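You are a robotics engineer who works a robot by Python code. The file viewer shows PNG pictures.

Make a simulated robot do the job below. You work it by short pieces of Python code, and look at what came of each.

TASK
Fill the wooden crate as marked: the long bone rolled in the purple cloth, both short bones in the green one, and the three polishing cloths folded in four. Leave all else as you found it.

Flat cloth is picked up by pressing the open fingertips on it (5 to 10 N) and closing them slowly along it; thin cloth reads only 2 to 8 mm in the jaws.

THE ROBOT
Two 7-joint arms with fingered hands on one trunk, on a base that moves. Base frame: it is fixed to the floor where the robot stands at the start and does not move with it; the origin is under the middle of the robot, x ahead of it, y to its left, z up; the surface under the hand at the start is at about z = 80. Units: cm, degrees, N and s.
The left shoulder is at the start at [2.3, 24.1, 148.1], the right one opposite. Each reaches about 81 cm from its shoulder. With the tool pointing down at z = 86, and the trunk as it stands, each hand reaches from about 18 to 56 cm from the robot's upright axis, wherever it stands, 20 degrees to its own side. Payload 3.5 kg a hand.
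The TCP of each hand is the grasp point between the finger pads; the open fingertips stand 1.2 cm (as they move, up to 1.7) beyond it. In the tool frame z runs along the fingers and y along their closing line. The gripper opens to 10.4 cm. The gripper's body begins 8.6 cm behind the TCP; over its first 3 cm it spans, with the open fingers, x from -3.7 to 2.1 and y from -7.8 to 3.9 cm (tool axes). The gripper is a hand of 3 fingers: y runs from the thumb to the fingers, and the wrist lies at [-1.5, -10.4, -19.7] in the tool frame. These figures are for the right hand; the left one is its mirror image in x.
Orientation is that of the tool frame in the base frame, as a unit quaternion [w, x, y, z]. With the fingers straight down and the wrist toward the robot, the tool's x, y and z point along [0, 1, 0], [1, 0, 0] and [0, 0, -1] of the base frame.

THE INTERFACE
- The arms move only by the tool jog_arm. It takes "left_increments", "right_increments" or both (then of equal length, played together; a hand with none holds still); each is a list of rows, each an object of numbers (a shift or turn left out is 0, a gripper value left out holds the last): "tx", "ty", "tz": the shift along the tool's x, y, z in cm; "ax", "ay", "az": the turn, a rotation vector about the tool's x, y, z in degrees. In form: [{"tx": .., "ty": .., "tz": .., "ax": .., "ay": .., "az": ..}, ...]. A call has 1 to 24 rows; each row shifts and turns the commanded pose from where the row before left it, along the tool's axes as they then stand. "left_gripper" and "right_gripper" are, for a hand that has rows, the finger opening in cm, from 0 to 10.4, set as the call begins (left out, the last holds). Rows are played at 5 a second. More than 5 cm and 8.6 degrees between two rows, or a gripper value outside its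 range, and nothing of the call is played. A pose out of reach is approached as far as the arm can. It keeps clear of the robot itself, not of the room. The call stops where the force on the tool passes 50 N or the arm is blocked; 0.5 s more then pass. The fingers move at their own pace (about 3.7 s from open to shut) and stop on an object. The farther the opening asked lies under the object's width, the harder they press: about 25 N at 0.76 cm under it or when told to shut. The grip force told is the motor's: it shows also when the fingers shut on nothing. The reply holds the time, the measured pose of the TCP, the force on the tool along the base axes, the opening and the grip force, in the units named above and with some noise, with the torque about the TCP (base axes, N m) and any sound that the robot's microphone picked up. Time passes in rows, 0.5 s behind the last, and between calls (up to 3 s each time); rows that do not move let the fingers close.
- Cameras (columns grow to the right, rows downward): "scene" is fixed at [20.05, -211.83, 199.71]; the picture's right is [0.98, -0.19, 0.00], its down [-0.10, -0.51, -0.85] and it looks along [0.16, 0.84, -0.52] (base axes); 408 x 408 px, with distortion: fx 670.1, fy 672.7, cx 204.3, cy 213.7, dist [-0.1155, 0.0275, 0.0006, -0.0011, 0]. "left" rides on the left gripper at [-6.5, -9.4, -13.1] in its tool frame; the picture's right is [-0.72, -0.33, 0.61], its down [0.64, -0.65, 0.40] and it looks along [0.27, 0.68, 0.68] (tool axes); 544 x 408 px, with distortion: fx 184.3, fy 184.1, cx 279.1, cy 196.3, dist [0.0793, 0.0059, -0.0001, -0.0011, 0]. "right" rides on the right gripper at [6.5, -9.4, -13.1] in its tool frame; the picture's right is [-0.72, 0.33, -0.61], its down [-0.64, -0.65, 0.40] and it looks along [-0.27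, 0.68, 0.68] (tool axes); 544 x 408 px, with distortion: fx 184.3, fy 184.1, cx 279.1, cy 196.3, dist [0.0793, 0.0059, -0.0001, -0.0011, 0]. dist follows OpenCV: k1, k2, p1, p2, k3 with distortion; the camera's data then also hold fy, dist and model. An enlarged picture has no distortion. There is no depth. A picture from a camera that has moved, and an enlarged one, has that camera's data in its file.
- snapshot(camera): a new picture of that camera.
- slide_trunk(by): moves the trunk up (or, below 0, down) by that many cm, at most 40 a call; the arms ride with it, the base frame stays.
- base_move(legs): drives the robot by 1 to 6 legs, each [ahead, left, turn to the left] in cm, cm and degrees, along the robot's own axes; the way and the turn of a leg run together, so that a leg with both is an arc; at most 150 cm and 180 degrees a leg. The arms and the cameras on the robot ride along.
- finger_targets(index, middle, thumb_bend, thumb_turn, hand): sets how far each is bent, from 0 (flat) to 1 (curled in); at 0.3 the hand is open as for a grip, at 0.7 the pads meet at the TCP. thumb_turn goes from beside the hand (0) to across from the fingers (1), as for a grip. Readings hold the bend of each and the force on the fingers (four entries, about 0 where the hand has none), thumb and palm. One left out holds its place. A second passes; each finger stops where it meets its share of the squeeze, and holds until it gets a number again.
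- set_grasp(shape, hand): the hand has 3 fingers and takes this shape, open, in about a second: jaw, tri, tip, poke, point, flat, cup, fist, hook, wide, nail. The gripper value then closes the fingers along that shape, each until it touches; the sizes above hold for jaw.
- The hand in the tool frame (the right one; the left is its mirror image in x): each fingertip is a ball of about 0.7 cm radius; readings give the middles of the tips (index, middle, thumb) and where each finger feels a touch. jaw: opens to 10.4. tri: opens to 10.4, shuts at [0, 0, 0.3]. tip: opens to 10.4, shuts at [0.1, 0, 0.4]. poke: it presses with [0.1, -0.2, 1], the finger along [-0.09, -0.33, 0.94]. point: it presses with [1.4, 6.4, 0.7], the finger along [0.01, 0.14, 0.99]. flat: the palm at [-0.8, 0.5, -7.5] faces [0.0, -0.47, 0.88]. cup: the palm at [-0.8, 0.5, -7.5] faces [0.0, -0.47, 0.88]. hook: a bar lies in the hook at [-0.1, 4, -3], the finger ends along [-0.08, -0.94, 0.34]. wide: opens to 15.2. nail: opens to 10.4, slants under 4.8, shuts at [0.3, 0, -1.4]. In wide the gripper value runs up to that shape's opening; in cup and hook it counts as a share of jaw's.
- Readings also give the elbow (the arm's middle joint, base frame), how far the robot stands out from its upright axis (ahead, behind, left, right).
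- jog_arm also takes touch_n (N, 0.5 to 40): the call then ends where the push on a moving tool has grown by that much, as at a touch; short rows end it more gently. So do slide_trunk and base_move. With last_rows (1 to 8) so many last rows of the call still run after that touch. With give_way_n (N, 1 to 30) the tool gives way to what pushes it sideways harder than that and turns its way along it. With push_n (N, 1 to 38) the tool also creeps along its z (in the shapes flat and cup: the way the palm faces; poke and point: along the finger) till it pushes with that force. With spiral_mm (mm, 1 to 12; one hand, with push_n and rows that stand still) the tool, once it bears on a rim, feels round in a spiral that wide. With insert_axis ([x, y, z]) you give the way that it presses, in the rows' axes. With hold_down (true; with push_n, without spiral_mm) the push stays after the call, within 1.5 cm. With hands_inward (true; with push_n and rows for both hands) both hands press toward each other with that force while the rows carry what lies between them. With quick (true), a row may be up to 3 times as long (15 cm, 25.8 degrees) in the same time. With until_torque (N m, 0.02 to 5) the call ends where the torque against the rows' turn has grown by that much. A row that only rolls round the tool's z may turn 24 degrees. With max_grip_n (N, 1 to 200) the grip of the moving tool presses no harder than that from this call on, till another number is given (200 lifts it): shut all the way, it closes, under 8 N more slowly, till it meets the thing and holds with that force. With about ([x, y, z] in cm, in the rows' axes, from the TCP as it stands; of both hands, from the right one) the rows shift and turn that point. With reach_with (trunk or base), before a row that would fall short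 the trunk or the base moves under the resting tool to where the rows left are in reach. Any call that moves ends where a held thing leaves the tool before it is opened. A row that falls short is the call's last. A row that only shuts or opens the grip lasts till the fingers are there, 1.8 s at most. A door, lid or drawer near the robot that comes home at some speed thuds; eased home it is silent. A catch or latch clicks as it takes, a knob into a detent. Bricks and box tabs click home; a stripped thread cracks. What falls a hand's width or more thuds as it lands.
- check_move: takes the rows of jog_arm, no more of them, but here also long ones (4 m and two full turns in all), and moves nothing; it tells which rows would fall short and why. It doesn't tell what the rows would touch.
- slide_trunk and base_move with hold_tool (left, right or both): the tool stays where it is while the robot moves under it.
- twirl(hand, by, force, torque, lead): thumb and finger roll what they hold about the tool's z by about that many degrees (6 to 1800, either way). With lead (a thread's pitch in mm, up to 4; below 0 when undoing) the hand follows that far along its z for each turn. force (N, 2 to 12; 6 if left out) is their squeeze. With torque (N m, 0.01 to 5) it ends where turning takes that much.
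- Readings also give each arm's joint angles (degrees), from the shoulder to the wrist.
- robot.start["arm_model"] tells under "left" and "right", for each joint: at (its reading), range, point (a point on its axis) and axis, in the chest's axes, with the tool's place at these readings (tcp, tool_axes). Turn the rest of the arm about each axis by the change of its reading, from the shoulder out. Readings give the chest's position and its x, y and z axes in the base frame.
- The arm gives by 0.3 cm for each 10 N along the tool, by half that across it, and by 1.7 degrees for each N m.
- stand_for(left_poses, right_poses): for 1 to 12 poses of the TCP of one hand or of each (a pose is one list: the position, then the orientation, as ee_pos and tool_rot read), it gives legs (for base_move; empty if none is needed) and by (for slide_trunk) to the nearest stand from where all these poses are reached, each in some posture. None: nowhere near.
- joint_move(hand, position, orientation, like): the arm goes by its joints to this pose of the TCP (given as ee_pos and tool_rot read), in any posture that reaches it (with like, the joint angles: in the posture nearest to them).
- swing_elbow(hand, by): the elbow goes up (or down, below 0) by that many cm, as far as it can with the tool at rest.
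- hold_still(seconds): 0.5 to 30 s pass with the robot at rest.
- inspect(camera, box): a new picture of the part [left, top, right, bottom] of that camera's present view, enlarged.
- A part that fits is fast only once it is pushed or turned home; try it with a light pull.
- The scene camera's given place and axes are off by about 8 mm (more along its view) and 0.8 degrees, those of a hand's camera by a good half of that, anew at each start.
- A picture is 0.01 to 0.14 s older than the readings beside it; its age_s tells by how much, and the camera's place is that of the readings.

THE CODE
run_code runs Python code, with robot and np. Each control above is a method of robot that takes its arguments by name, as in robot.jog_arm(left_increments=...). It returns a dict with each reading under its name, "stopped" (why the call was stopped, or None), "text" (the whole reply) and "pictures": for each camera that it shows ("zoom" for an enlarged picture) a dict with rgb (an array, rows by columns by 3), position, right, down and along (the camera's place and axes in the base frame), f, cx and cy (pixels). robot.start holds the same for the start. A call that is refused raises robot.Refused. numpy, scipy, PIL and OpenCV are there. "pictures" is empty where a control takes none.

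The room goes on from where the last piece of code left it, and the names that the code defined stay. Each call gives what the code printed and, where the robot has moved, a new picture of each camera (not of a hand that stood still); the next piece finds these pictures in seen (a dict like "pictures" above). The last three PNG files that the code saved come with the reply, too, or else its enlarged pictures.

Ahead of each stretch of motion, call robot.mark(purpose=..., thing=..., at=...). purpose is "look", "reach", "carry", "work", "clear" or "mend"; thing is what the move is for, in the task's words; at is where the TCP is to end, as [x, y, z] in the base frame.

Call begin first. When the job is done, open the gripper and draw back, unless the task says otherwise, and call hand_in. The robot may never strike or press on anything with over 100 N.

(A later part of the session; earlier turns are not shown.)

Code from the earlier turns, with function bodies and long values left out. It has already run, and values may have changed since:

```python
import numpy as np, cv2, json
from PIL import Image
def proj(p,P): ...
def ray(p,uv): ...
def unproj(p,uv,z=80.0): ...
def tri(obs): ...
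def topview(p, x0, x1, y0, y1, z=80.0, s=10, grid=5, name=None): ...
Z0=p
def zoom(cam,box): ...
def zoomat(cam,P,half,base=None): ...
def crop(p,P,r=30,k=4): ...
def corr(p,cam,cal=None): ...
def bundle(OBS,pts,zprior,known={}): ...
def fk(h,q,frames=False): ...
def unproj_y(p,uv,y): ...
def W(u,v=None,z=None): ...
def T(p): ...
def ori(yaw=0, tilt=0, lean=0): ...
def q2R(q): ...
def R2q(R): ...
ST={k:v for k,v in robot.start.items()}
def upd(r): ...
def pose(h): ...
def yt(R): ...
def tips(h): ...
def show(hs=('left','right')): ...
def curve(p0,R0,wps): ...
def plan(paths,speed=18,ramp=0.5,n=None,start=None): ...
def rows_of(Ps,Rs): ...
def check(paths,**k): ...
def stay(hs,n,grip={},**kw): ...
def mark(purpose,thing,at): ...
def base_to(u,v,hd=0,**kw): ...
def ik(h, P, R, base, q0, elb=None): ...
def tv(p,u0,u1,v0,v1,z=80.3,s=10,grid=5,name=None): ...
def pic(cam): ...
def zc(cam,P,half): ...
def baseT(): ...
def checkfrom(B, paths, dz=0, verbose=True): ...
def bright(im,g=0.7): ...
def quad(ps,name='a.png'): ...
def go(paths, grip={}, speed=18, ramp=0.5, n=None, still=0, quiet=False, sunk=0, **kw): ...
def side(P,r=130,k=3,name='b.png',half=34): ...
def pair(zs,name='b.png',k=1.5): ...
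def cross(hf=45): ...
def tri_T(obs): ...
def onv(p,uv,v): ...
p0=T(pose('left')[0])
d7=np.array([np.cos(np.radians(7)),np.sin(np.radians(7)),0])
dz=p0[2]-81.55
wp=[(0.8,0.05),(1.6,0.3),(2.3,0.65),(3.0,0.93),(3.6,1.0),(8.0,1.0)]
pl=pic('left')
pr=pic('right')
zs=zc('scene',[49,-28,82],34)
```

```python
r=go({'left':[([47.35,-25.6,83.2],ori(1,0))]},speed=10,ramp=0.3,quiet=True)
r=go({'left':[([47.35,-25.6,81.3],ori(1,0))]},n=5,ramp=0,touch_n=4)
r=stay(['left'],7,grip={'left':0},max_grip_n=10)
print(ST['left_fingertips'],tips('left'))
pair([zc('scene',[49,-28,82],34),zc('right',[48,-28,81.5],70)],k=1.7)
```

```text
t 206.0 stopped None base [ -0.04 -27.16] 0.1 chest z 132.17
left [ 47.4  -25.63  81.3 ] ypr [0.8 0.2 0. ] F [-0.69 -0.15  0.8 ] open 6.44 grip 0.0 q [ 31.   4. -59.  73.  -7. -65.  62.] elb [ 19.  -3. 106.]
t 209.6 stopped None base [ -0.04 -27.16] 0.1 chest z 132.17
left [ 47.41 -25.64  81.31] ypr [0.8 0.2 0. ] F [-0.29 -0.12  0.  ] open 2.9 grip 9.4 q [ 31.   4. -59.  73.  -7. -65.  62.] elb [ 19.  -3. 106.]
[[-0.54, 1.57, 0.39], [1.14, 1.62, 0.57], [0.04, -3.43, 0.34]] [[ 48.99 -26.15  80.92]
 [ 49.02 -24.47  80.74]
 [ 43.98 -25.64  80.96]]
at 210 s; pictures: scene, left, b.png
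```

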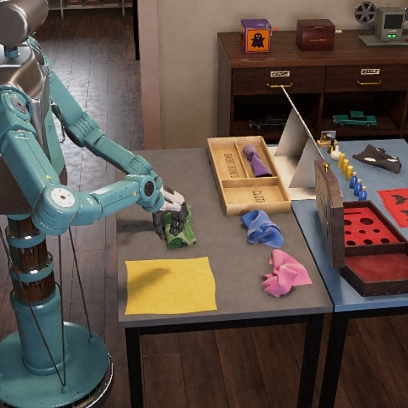

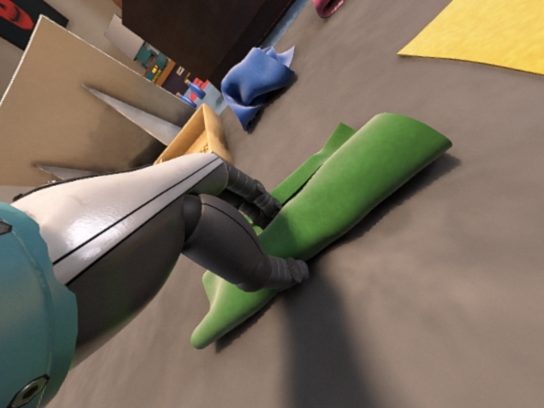

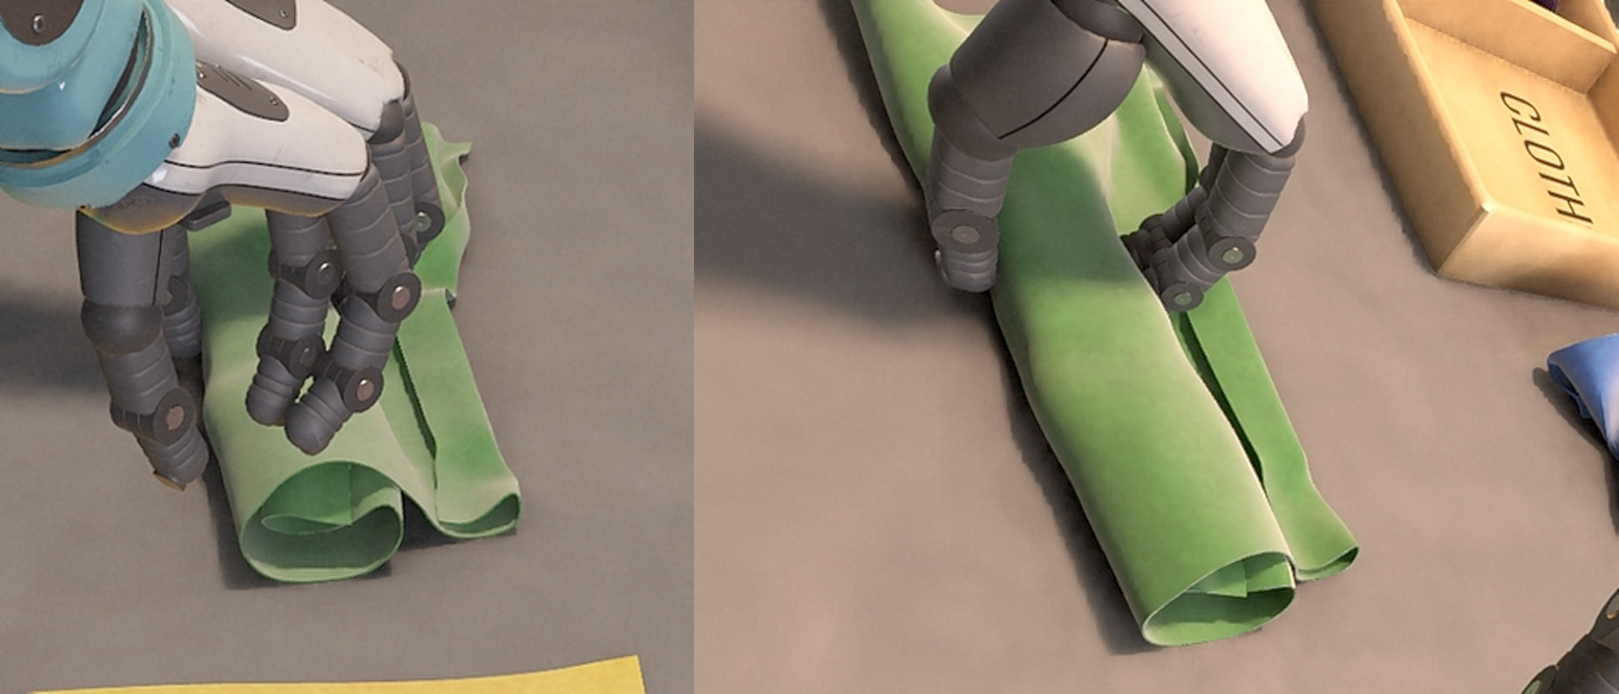

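```python
mark('carry','short bones rolled in the green cloth',[71.5,13,82.5])
r=go({'left':[([47.3,-25.6,84],ori(1,3)),([47.5,-24,88],ori(1,10)),([49,-18,91.5],ori(1,15))]},speed=10)
print(ST['left_fingertips'])
zs=zc('scene',[49,-20,89],34); zr=zc('right',[49,-20,89],80); pair([zs,zr],k=1.7)
```

```text
t 212.1 stopped None base [ -0.04 -27.16] 0.1 chest z 132.12
left [ 48.92 -17.97  91.55] ypr [ 1.1 14.8  0.1] F [-0.14  0.59 -0.7 ] open 2.83 grip 10.3 q [ 27.  22. -56. 103. -12. -71.  62.] elb [ 17.   6. 106.]
[[-0.62, 1.7, 0.46], [1.14, 1.62, 0.57], [0.04, -3.43, 0.34]]
at 212 s; pictures: scene, left, b.png
```

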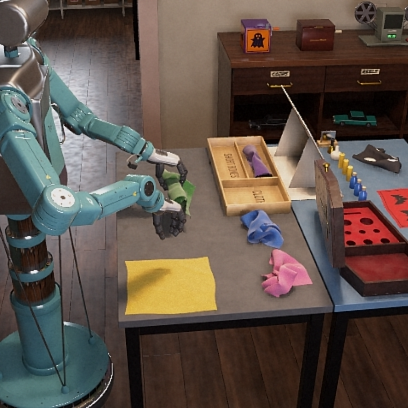

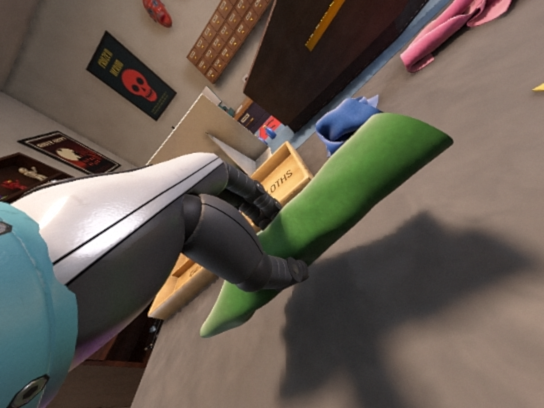

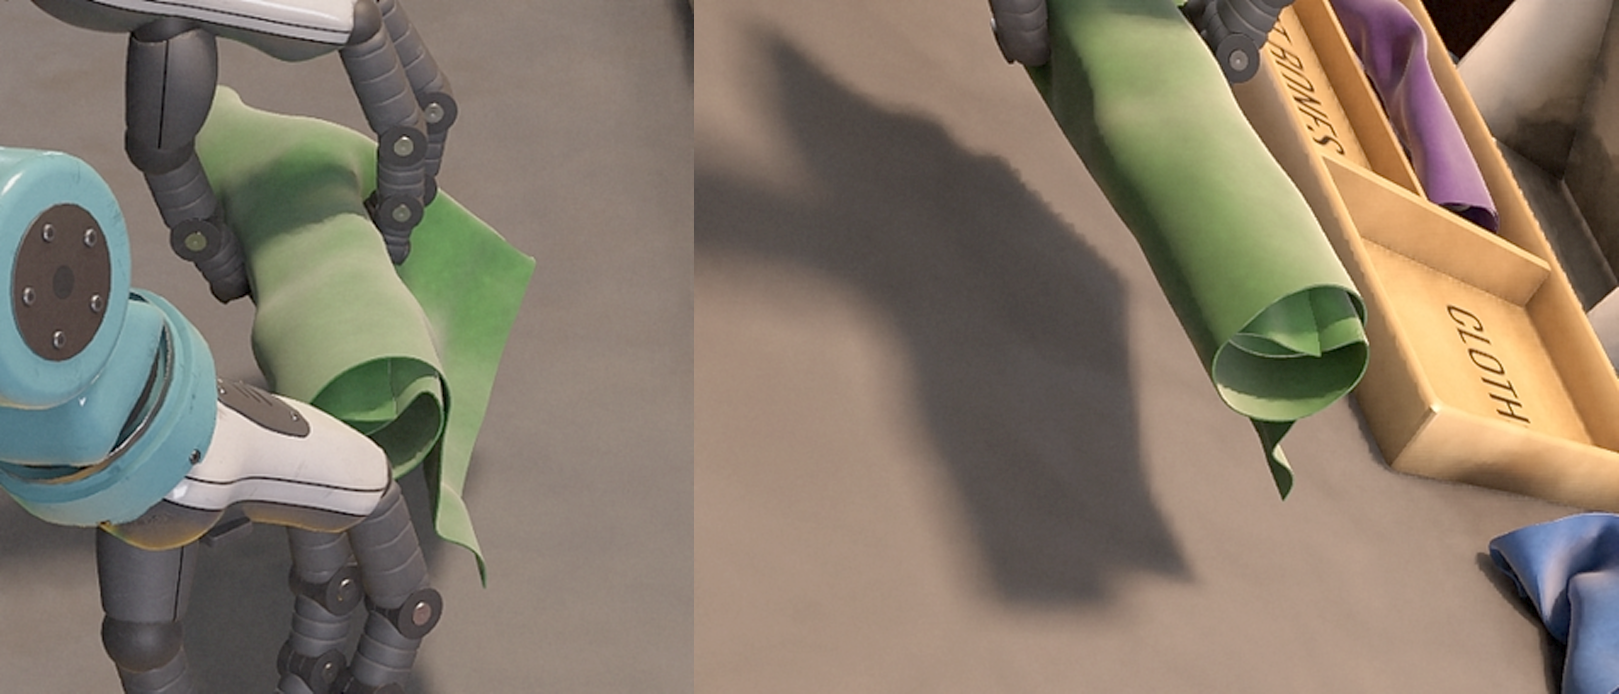

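```python
base_to(10.8,-9,0)
paths={'left':[([60.5,9,90],ori(0,8)),([63,12.6,87.8],ori(-1,2)),([67,13,87.2],ori(-1,0)),([70.8,13,86.9],ori(-1,0)),([72.3,13,85.7],ori(-1,0))]}
c=check(paths,speed=8)
if 'every row' in c['text']:
    r=go(paths,speed=8)
    zs=zc('scene',[72,10,84],36); zl=zc('left',[72,8,84],130); pair([zs,zl],k=1.7)
```

```text
t 220.0 stopped None base [10.81 -8.66] 0.0 chest z 132.12
left [59.82  0.24 91.53] ypr [ 1.1 14.8  0.1] F [-0.18  1.19 -0.9 ] open 2.69 grip 10.5 q [ 27.  21. -56. 103. -12. -71.  62.] elb [ 28.  24. 106.]
right [ 54.9  -30.81  92.97] ypr [34.9  0.1  0.1] F [-0.03  0.4  -0.3 ] open 2.42 grip 0.0 q [ 43.  58. -66. 110.  48. -45.  20.] elb [ 28. -57. 119.]
18 rows: every row is in reach
left fingertips at the last pose, as now bent (base frame): [[74.5, 7.2, 85.3], [74.6, 8.9, 85.3], [69.7, 8.2, 85.4]]
t 224.1 stopped None base [10.82 -8.65] 0.0 chest z 132.12
left [72.38 13.02 85.65] ypr [-1.1  0.2 -0.1] F [-0.42  0.27 -0.6 ] open 0.41 grip 9.8 q [ 48.  20. -51.  55.  27. -46.  32.] elb [ 36.  24. 112.]
at 224 s; pictures: scene, right, left, b.png
```

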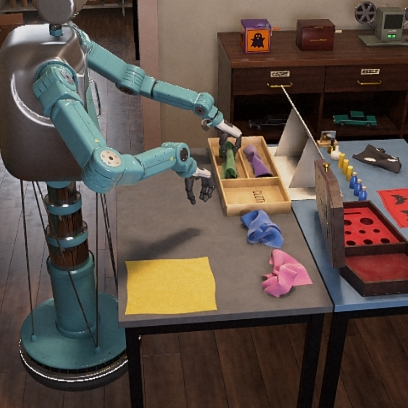

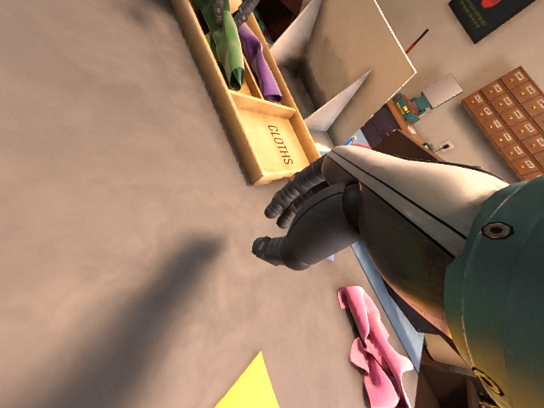

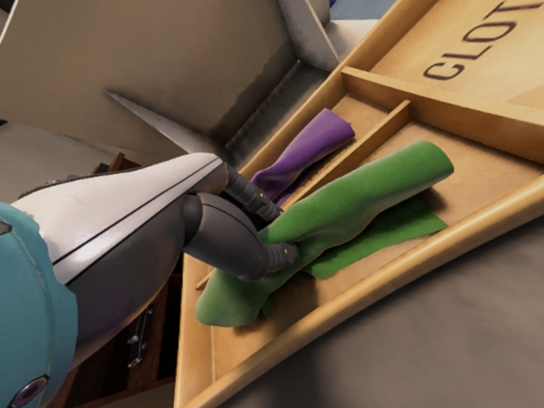

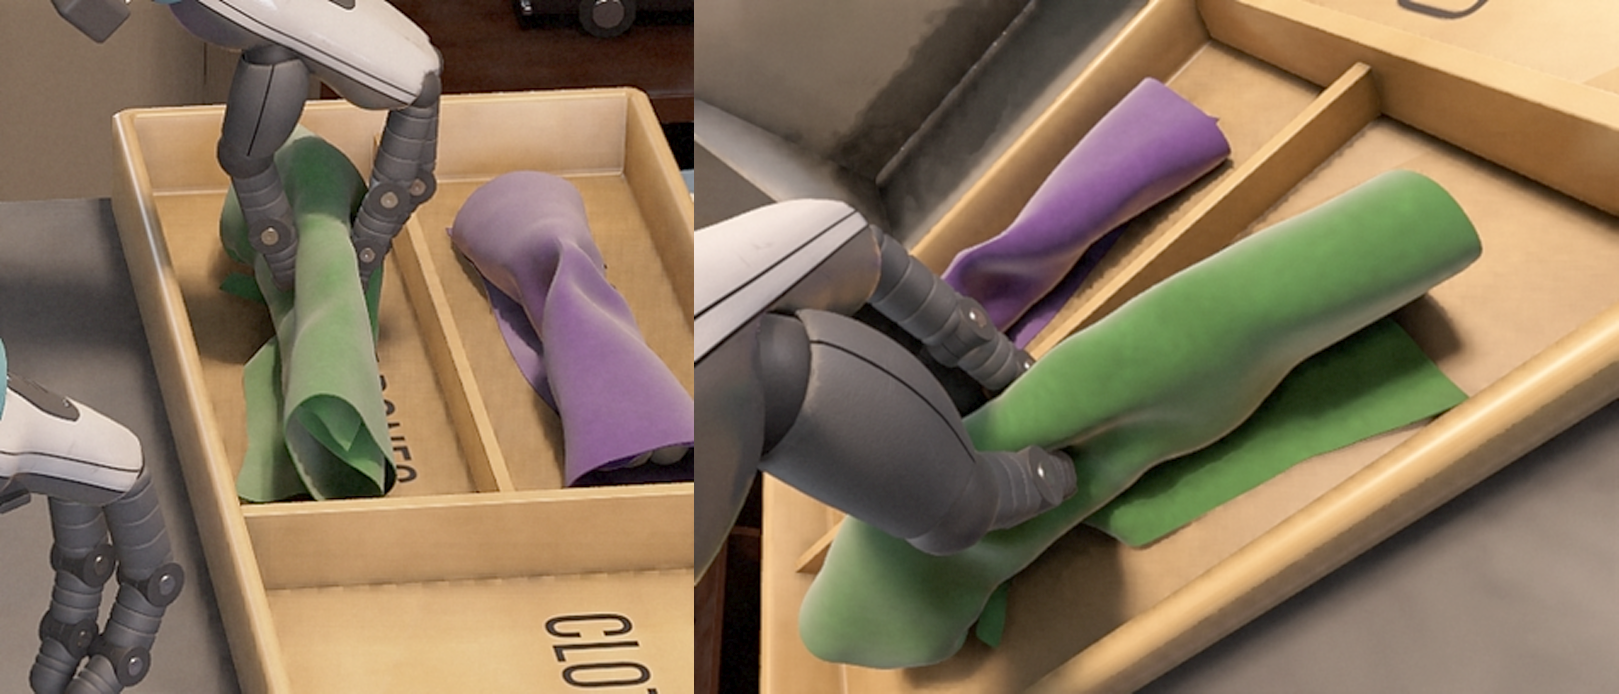

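```python
r=go({'left':[([72.0,13,84.5],ori(-1,7)),([71.2,13,83.2],ori(-1,14))]},n=9,ramp=0.2,touch_n=3.5)
zs=zc('scene',[72,10,84],36); zl=zc('left',[72,8,84],130); pair([zs,zl],k=1.7)
```

```text
t 227.4 stopped stopped in row 9 (left hand): the force on the tool changed by as much as was asked; the commanded pose now lies on the row's line, as far along as the tool got base [10.82 -8.65] 0.0 chest z 132.12
left [71.49 12.99 83.89] ypr [-1.2 12.2 -0.1] F [0.24 0.92 1.6 ] open 0.12 grip 10.0 q [ 37.  23. -48.  62.   7. -35.  45.] elb [ 32.  25. 109.]
at 227 s; pictures: scene, left, b.png
```

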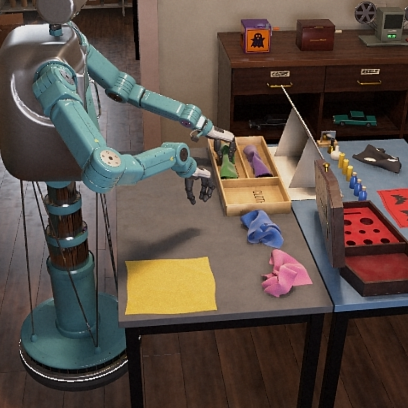

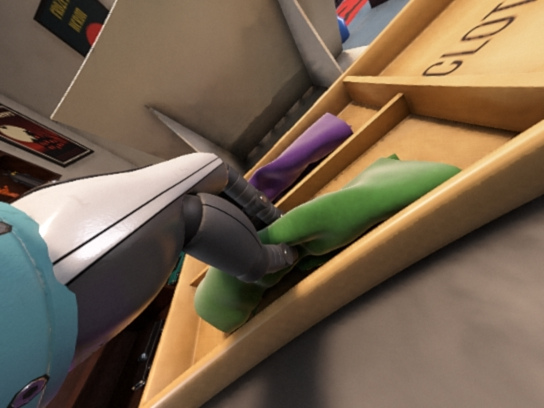

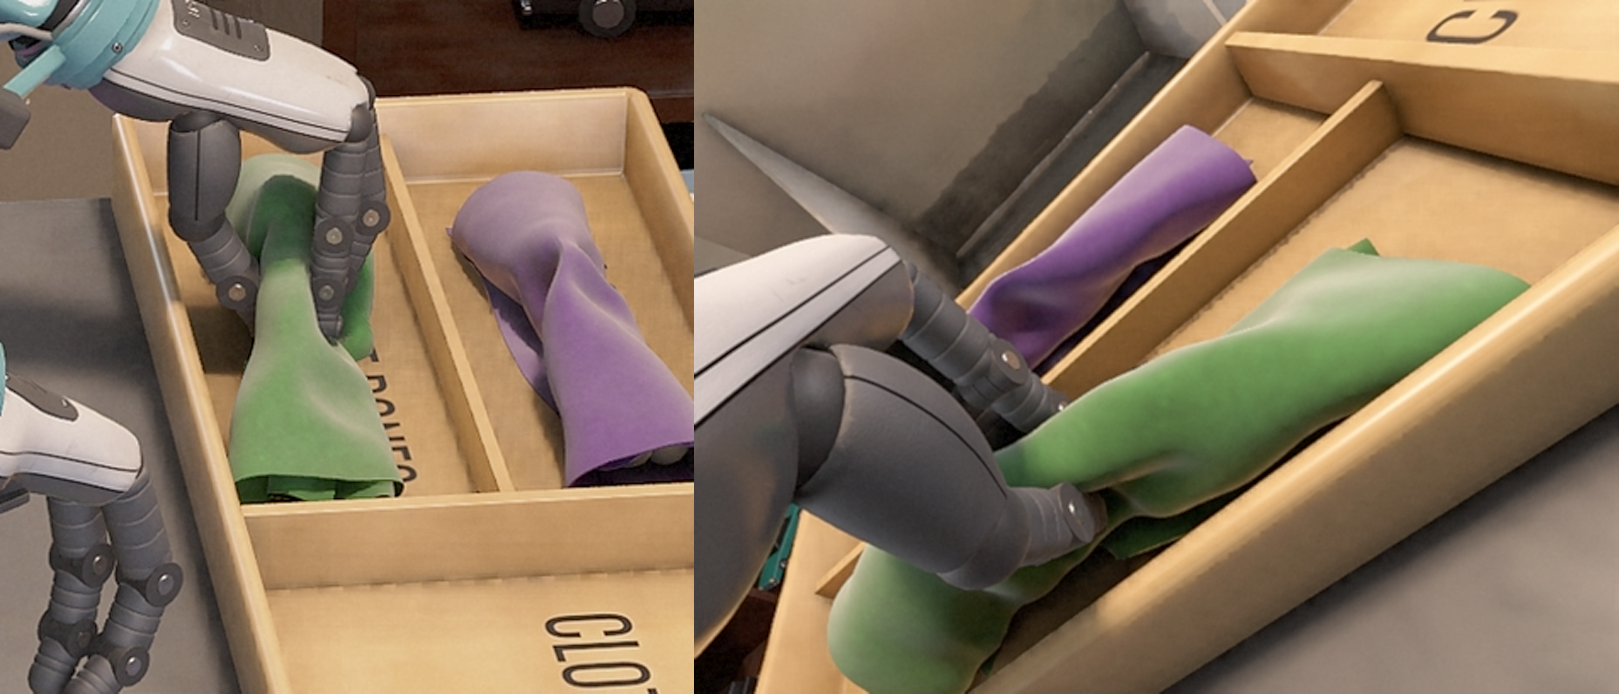

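```python
mark('clear','short bones rolled in the green cloth',[60,6,95])
pL=T(pose('left')[0])
r=go({'left':[(pL+[0,0,0.3],ori(-1,8))]},grip={'left':4.4},n=7,ramp=0,quiet=True)
r=go({'left':[(pL+[-0.3,0,5],ori(-1,6)),([66,12,93],ori(-3,3)),([58,12,95],ori(-5,0))]})
zs=zc('scene',[75,12,83],36); zl=zc('left',[74,10,83],110); zr=zc('right',[74,10,83],45); pair([zs,zr],k=1.7); pair([zl],'a.png',k=2)
```

```text
t 231.2 stopped None base [10.82 -8.65] 0.0 chest z 132.06
left [57.89 12.04 94.91] ypr [-4.9  0.1  0.2] F [ 0.01 -0.2  -0.1 ] open 4.44 grip 0.1 q [ 32.  43. -47. 112.  23. -72.  47.] elb [ 28.  34. 112.]
at 231 s; pictures: scene, left, b.png, a.png
```

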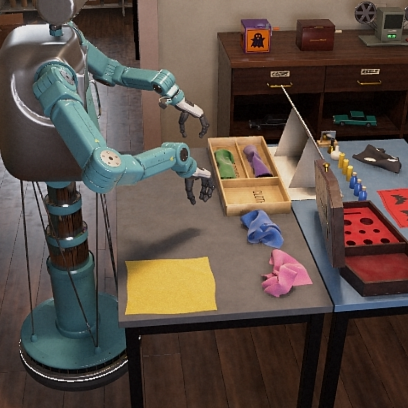

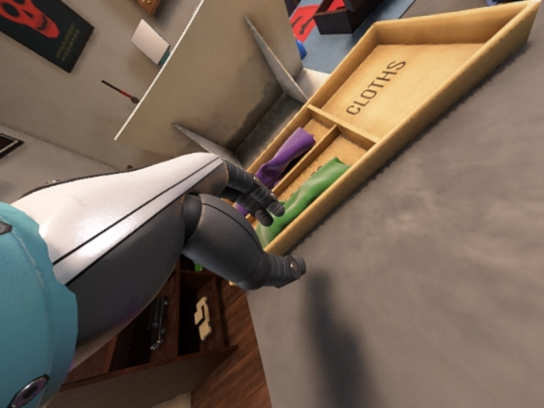

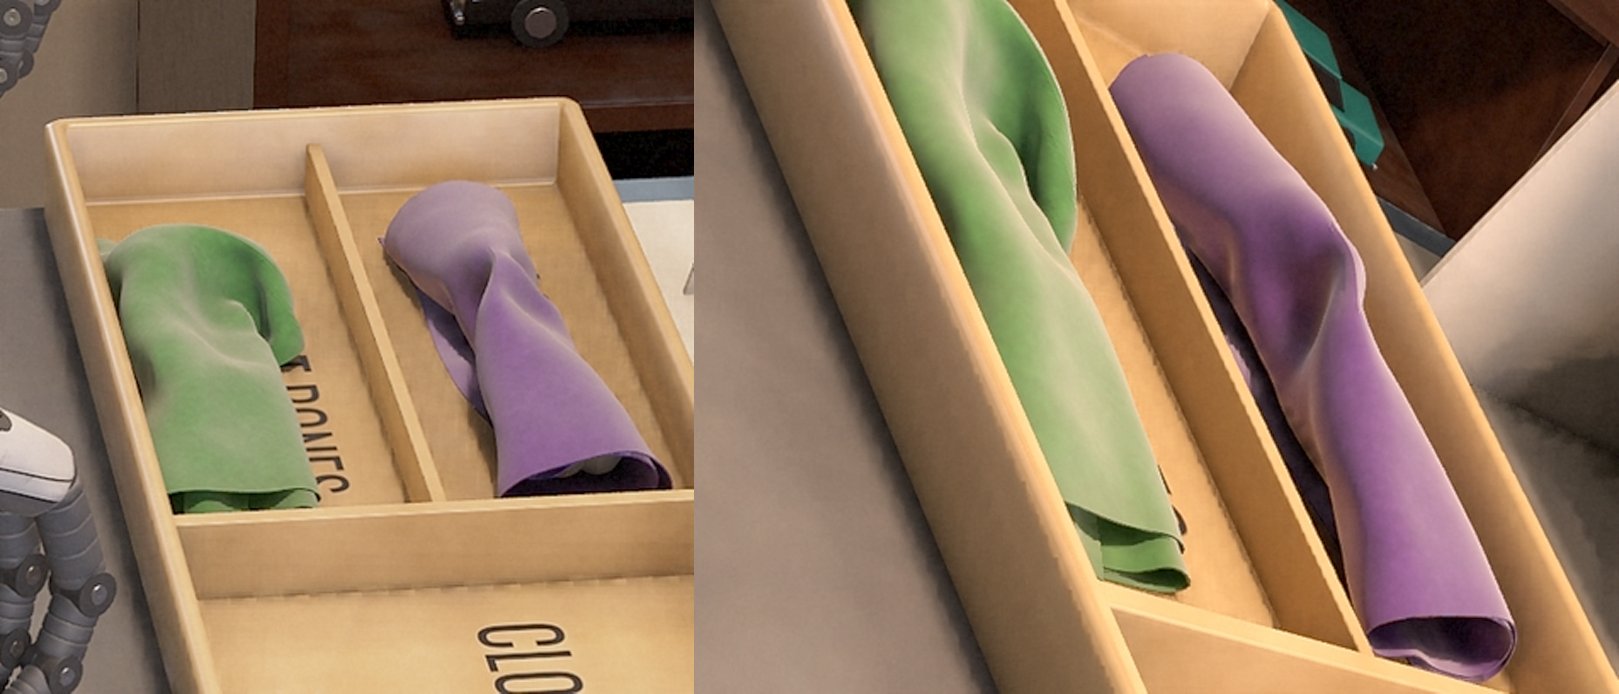

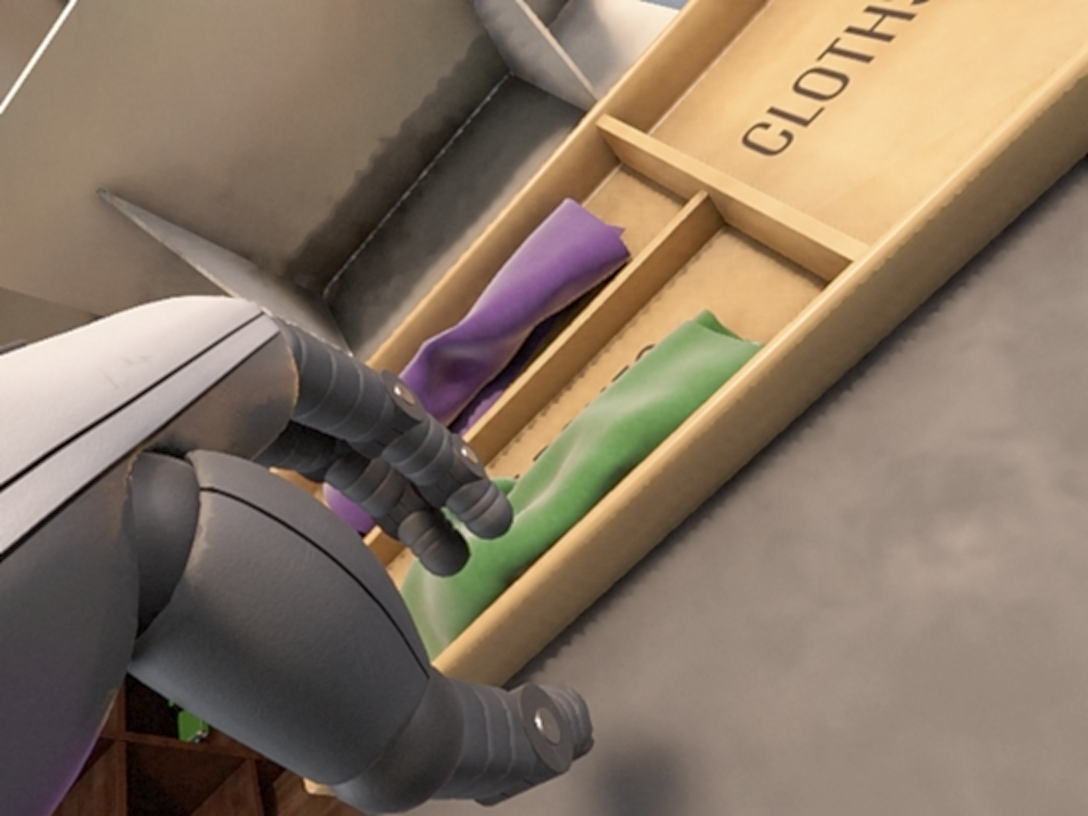

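```python
mark('reach','yellow polishing cloth',[43.6,-65.5,81.3])
base_to(0,-55,0)
paths={'right':[([44,-70,89],ori(15,0)),([43.6,-65.5,86],ori(4,-0.8))],'left':[([45,-41,90],ori(-4,0)),([43.7,-46.2,86],ori(-4,-0.8))]}
c=check(paths)
r=go(paths,grip={'left':5.3,'right':5.3})
pl=pic('left');pr=pic('right')
Image.fromarray(np.hstack([tv(pl,26,60,-72,-39,z=80.3,s=16,grid=2),tv(pr,26,60,-72,-39,z=80.3,s=16,grid=2)])).save('a.png')
Image.fromarray(tv(corr(Z0,'scene'),26,60,-72,-39,z=80.3,s=16,grid=2)).save('b.png')
```

```text
t 234.5 stopped None base [  0.49 -55.11] 0.1 chest z 132.06
left [ 47.36 -34.6   94.94] ypr [-4.9  0.1  0.2] F [-0.61  0.06 -0.2 ] open 4.44 grip 0.1 q [ 32.  42. -47. 112.  24. -72.  47.] elb [ 17. -13. 112.]
right [ 44.3  -77.37  92.97] ypr [34.9  0.1  0.1] F [-0.6  -0.04 -0.7 ] open 2.42 grip 0.1 q [ 43.  58. -66. 110.  48. -45.  20.] elb [  17. -104.  119.]
8 rows: every row is in reach
left fingertips at the last pose, as now bent (base frame): [[43.1, -50.1, 85.5], [43.4, -48.4, 85.5], [37.4, -48.7, 85.7]]
right fingertips at the last pose, as now bent (base frame): [[40.8, -67.8, 85.6], [40.8, -69.5, 85.7], [37.1, -68.4, 85.7]]
t 236.5 stopped None base [  0.48 -55.15] 0.1 chest z 132.06
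right [ 43.61 -65.51  86.05] ypr [ 3.7 -0.6 -0. ] F [-0.13  0.39 -0.4 ] open 5.11 grip 0.1 q [ 31.  28. -63. 102.   5. -72.  62.] elb [ 18. -91. 108.]
left [ 43.64 -46.2   85.94] ypr [-3.9 -1.  -0.1] F [-0.51  0.16  0.2 ] open 5.15 grip 0.1 q [ 26.  23. -56. 101.   3. -73.  56.] elb [ 17. -22. 106.]
at 237 s; pictures: scene, right, left, a.png, b.png
```

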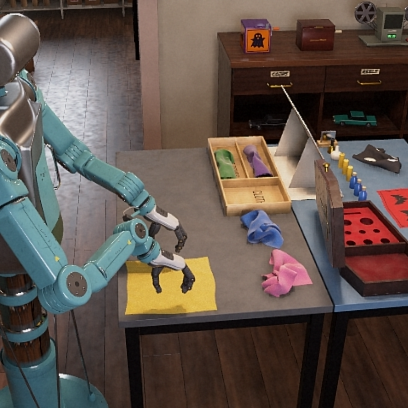

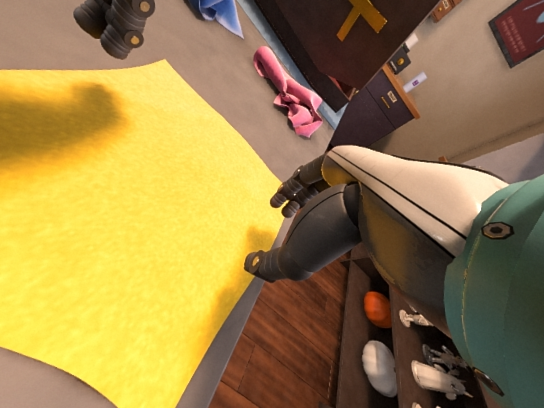

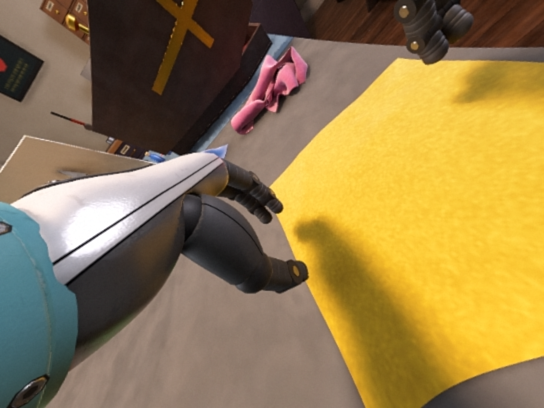

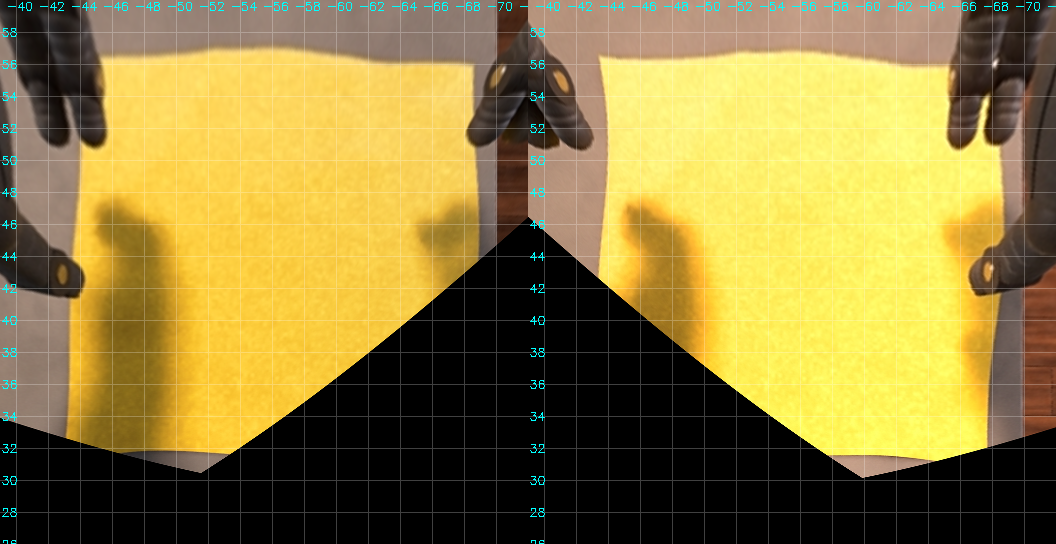

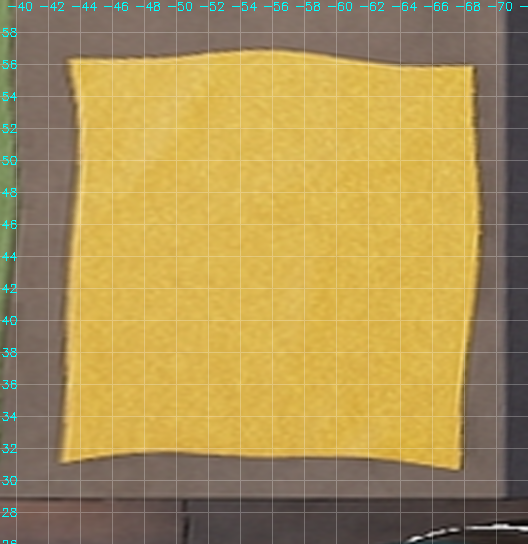

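```python
def press(tg,force=8,z=81.5,speed=9):
    r=go({h:[([P[0],P[1],z],R_)] for h,(P,R_) in tg.items()},speed=speed,quiet=True)
    r=stay(list(tg),4,push_n=force)
    for h in tg: print(h,tips(h).round(2).tolist(),ST[h+'_finger forces'])
def shut(hs,ty=0,n=10,force=8,grip=10):
    a={}
    for h in hs: a[h+'_increments']=[{'ty':ty/(n-2)}]*(n-2)+[{'ty':0.0}]*2; a[h+'_gripper']=0
    r=upd(robot.jog_arm(**a,push_n=force,max_grip_n=grip)); show(hs)
    for h in hs: f=np.array(ST[h+'_fingertips']); print(h,'gaps',(f[:2,1]-f[2,1]).round(2),'mid',((f[:2,1].mean()+f[2,1])/2).round(2))
press({'right':([43.55,-65.6],ori(4,-0.8)),'left':([44.0,-46.3],ori(-4,-0.8))})
mark('work','yellow polishing cloth',[43.55,-65.6,81.2])
shut(['left','right'],n=11)
pair([zc('scene',[44,-58,81],48)],k=2); cross()
```

```text
t 239.4 stopped None base [  0.48 -55.15] 0.1 chest z 132.02
right [ 43.65 -65.53  81.22] ypr [ 4.3 -0.   0. ] F [-0.51  0.06  8.8 ] open 5.2 grip 0.1 q [ 29.  26. -66.  93.   1. -63.  64.] elb [ 18. -90. 107.]
left [ 44.11 -46.33  81.21] ypr [-4.2  0.2  0. ] F [-0.92  1.64  8.  ] open 5.24 grip 0.1 q [ 25.  21. -58.  91.  -1. -63.  58.] elb [ 16. -23. 106.]
right [[46.87, -64.55, 80.84], [47.06, -66.36, 80.72], [40.28, -65.77, 80.89]] [0.1, 0.0, 0.0, 0.1, 0.0, 0.1]
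left [[47.34, -47.14, 80.87], [47.52, -45.44, 80.97], [40.65, -46.06, 80.88]] [0.0, 0.1, 0.0, 0.0, 0.0, 0.0]
t 244.6 stopped None base [  0.48 -55.15] 0.1 chest z 132.01
left [ 44.05 -46.47  81.22] ypr [-4.3 -0.4 -0.3] F [ 0.4  -1.38  6.7 ] open 0.0 grip 10.2 q [ 25.  21. -58.  91.  -0. -63.  58.] elb [ 16. -23. 106.]
right [ 43.61 -65.38  81.28] ypr [ 4.3 -0.7  0.2] F [-0.75  2.15  6.6 ] open 0.0 grip 9.4 q [ 29.  25. -65.  93.   2. -63.  64.] elb [ 18. -90. 107.]
left gaps [1.44 1.48] mid -0.62
right gaps [1.33 1.27] mid -0.34
at 245 s; pictures: scene, right, left, b.png, a.png
```

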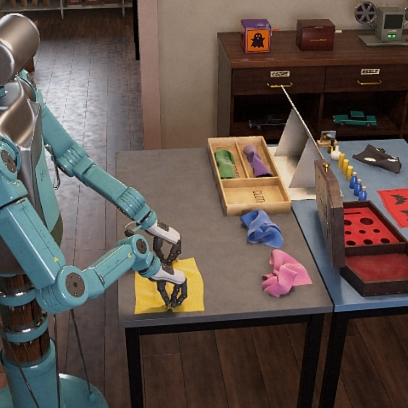

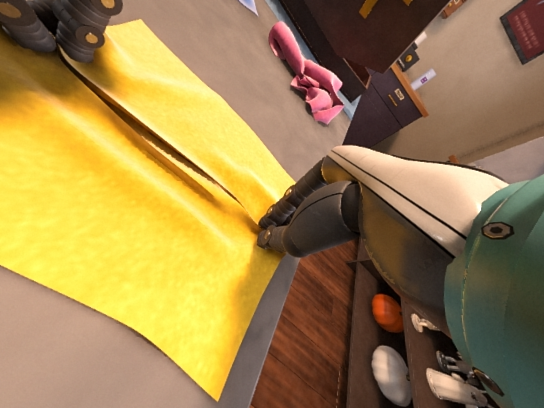

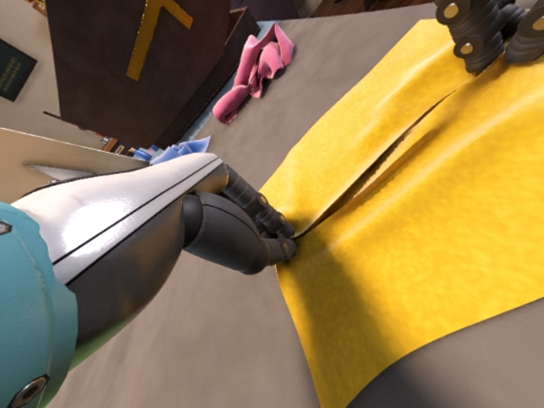

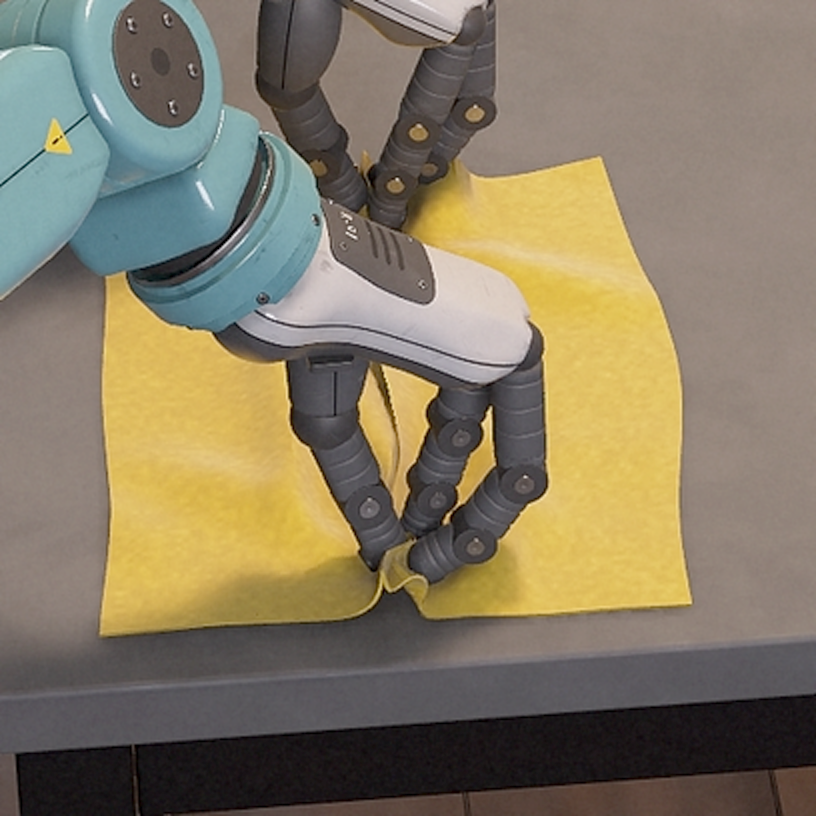

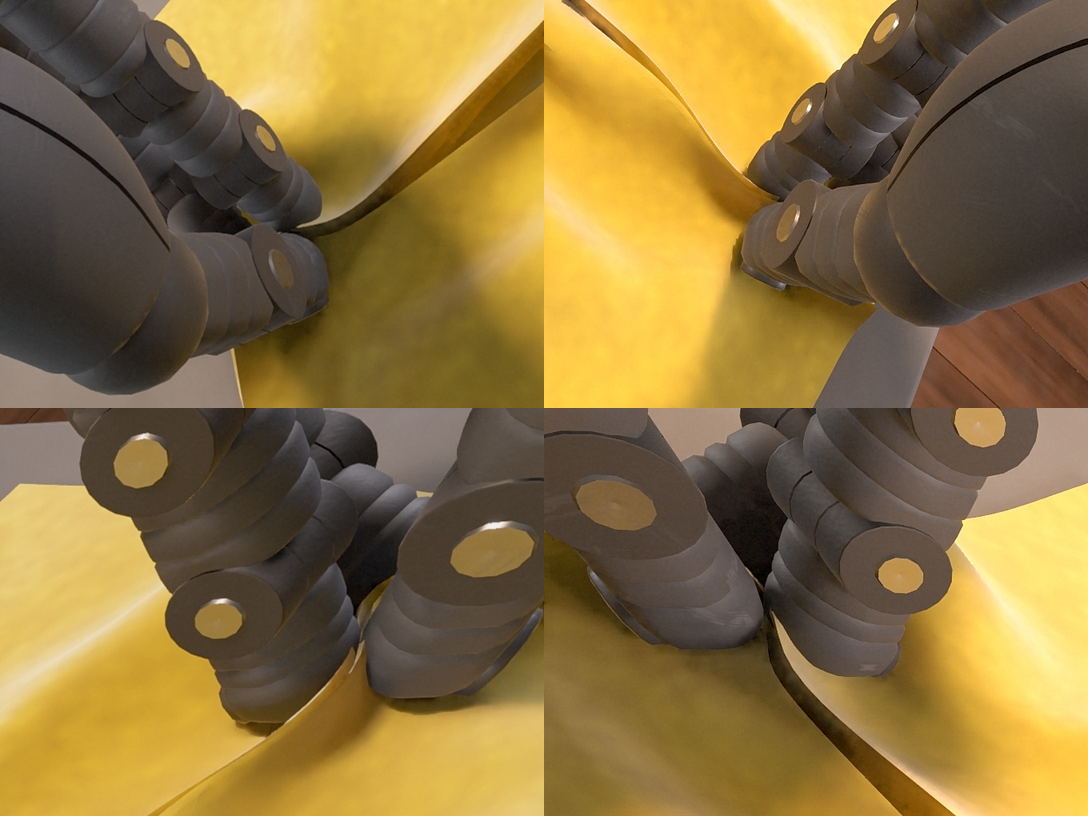

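```python
pR=T(pose('right')[0]);pL=T(pose('left')[0])
mark('work','yellow polishing cloth',[47,-65.4,95])
r=go({'right':[([43.7,-65.5,86],ori(4,0)),([46,-65.5,95],ori(4,5))],'left':[([43.9,-46.3,86],ori(-4,0)),([46,-46.3,95],ori(-4,5))]},speed=9,sunk=0.45)
print(ST['left_fingertips'],ST['right_fingertips'])
pair([zc('scene',[46,-58,88],48)],k=2)
```

```text
t 247.3 stopped None base [  0.48 -55.15] 0.1 chest z 132.02
right [ 46.   -65.63  94.99] ypr [ 3.9  4.6 -0.2] F [ 0.17  1.82 -0.8 ] open 0.0 grip 9.4 q [ 36.  29. -60. 113.   8. -82.  60.] elb [ 21. -92. 110.]
left [ 46.   -46.22  95.04] ypr [-3.6  4.7  0.3] F [-0.76 -0.55 -0.5 ] open 0.0 grip 10.0 q [ 31.  24. -53. 112.   4. -83.  53.] elb [ 19. -21. 108.]
[[-0.62, 0.16, 0.44], [1.11, 0.13, 0.24], [0.08, -1.19, 0.26]] [[0.59, 0.34, 0.44], [-1.11, 0.28, 0.34], [-0.07, -0.99, 0.37]]
at 247 s; pictures: scene, right, left, b.png
```

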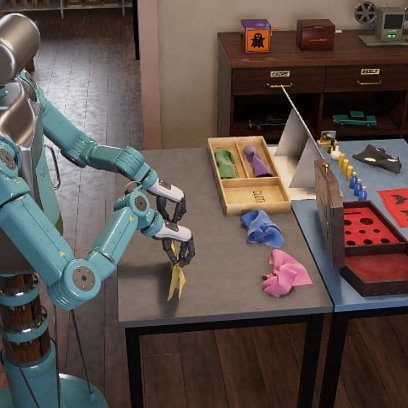

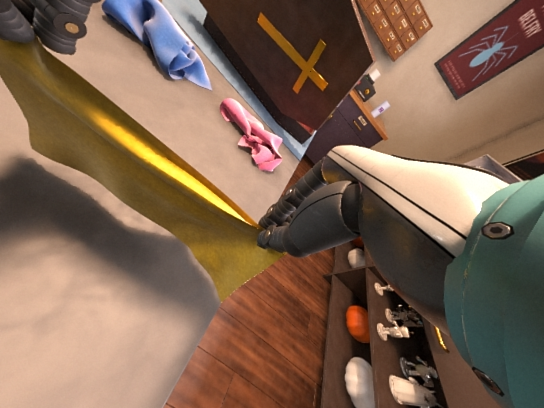

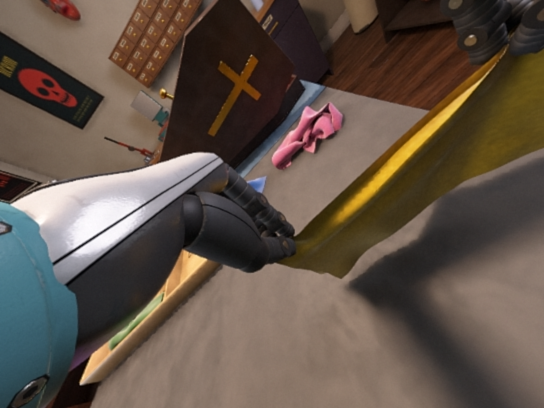

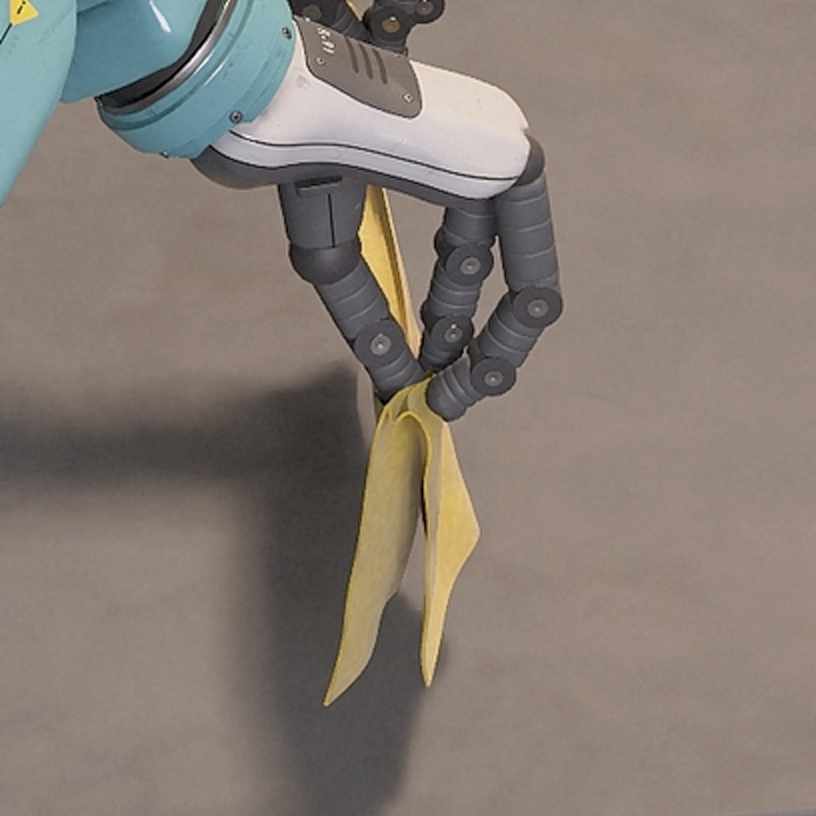

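```python
def BF(B,x,y,z):
    a=np.radians(B[2]); return np.array([B[0]+x*np.cos(a)-y*np.sin(a),B[1]+x*np.sin(a)+y*np.cos(a),z])
def laypath(B,x0,x1,half,zs=(92.3,91.0,87.5,84.2,82.4),fr=(0,0.22,0.55,0.82,1.0),tl=(10,14,24,34,40),y0=0,yw=4):
    return {h:[(BF(B,x0+(x1-x0)*f,y0+s*half,z),ori(B[2]-s*yw,t)) for z,f,t in zip(zs,fr,tl)] for h,s in (('left',1),('right',-1))}
for B in ((10.3,-30,-20),(10.3,-33,-22),(9,-32,-25)):
    for x0,x1 in ((58,42),(60,44)):
        checkfrom(B,laypath(B,x0,x1,9.8))
    checkfrom(B,{'left':[(BF(B,44,10,90),ori(B[2]-10,25)),(BF(B,48,3,90),ori(B[2]-60,5)),(BF(B,49,0,87),ori(B[2]-90,0)),(BF(B,49,0,81.3),ori(B[2]-90,0)),(BF(B,49,0,96),ori(B[2]-90,0)),([70,-22,98],ori(-50,5)),([84,-12.4,97],ori(0,15)),([84,-12.4,92],ori(0,15)),([72,-12.4,83.5],ori(0,38))]})
```

```text
(10.3, -30, -20) every row is in reach
(10.3, -30, -20) every row is in reach
(10.3, -30, -20) every row is in reach
(10.3, -33, -22) every row is in reach
(10.3, -33, -22) every row is in reach
(10.3, -33, -22) every row is in reach
(9, -32, -25) every row is in reach
(9, -32, -25) every row is in reach
(9, -32, -25) every row is in reach
at 249 s; pictures: scene
```

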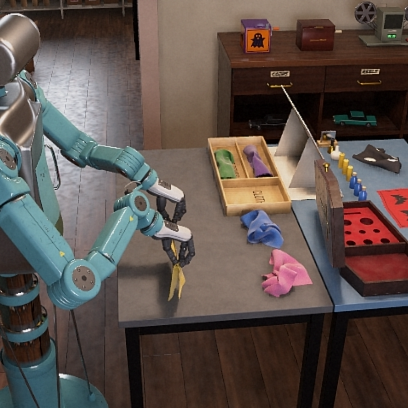

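```python
mark('work','yellow polishing cloth',BF((10.3,-30,-20),41.5,-11.8,82.4))
base_to(10.3,-30,-20)
B=baseT()
paths=laypath(B,57,41.5,9.85,y0=-2)
for h,s in (('left',1),('right',-1)): paths[h]=[(BF(B,55,-1.8+s*9.8,94.5),ori(B[2]-s*4,8))]+paths[h]
c=check(paths,speed=9)
if 'every row' in c['text']:
    r=go(paths,speed=9)
    zs=zc('scene',BF(B,47,-2,81),50); pair([zs],k=2); cross(100)
```

```text
t 250.6 stopped None base [  9.92 -29.88] -20.2 chest z 132.03
left [ 56.22 -37.43  95.07] ypr [-23.9   4.7   0.3] F [-0.18 -0.31  0.2 ] open 0.0 grip 10.2 q [ 31.  24. -53. 112.   4. -83.  53.] elb [ 40.  -5. 108.]
right [ 49.5  -55.6   95.01] ypr [-16.3   4.5  -0.1] F [ 0.3   1.42 -0.5 ] open 0.0 grip 9.8 q [ 37.  29. -60. 113.   8. -82.  60.] elb [ 17. -72. 110.]
20 rows: every row is in reach
left fingertips at the last pose, as now bent (base frame): [[48.9, -41.0, 82.1], [49.7, -39.5, 82.2], [48.3, -39.9, 81.4]]
right fingertips at the last pose, as now bent (base frame): [[41.5, -57.9, 82.3], [40.9, -59.5, 82.4], [40.4, -58.2, 81.5]]
t 255.1 stopped None base [ 10.14 -30.21] -20.1 chest z 132.03
left [ 51.57 -36.73  82.38] ypr [-24.6  40.    0. ] F [-0.33  0.48  1.5 ] open 0.0 grip 10.1 q [  5.  20. -60.  86. -77. -51. 105.] elb [ 27.  -2. 103.]
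right [ 44.85 -55.17  82.4 ] ypr [-16.1  40.2   0.2] F [2.53 1.08 1.7 ] open 0.0 grip 10.6 q [  7.  26. -63.  89. -75. -52. 109.] elb [  5. -66. 104.]
at 255 s; pictures: scene, right, left, b.png, a.png
```

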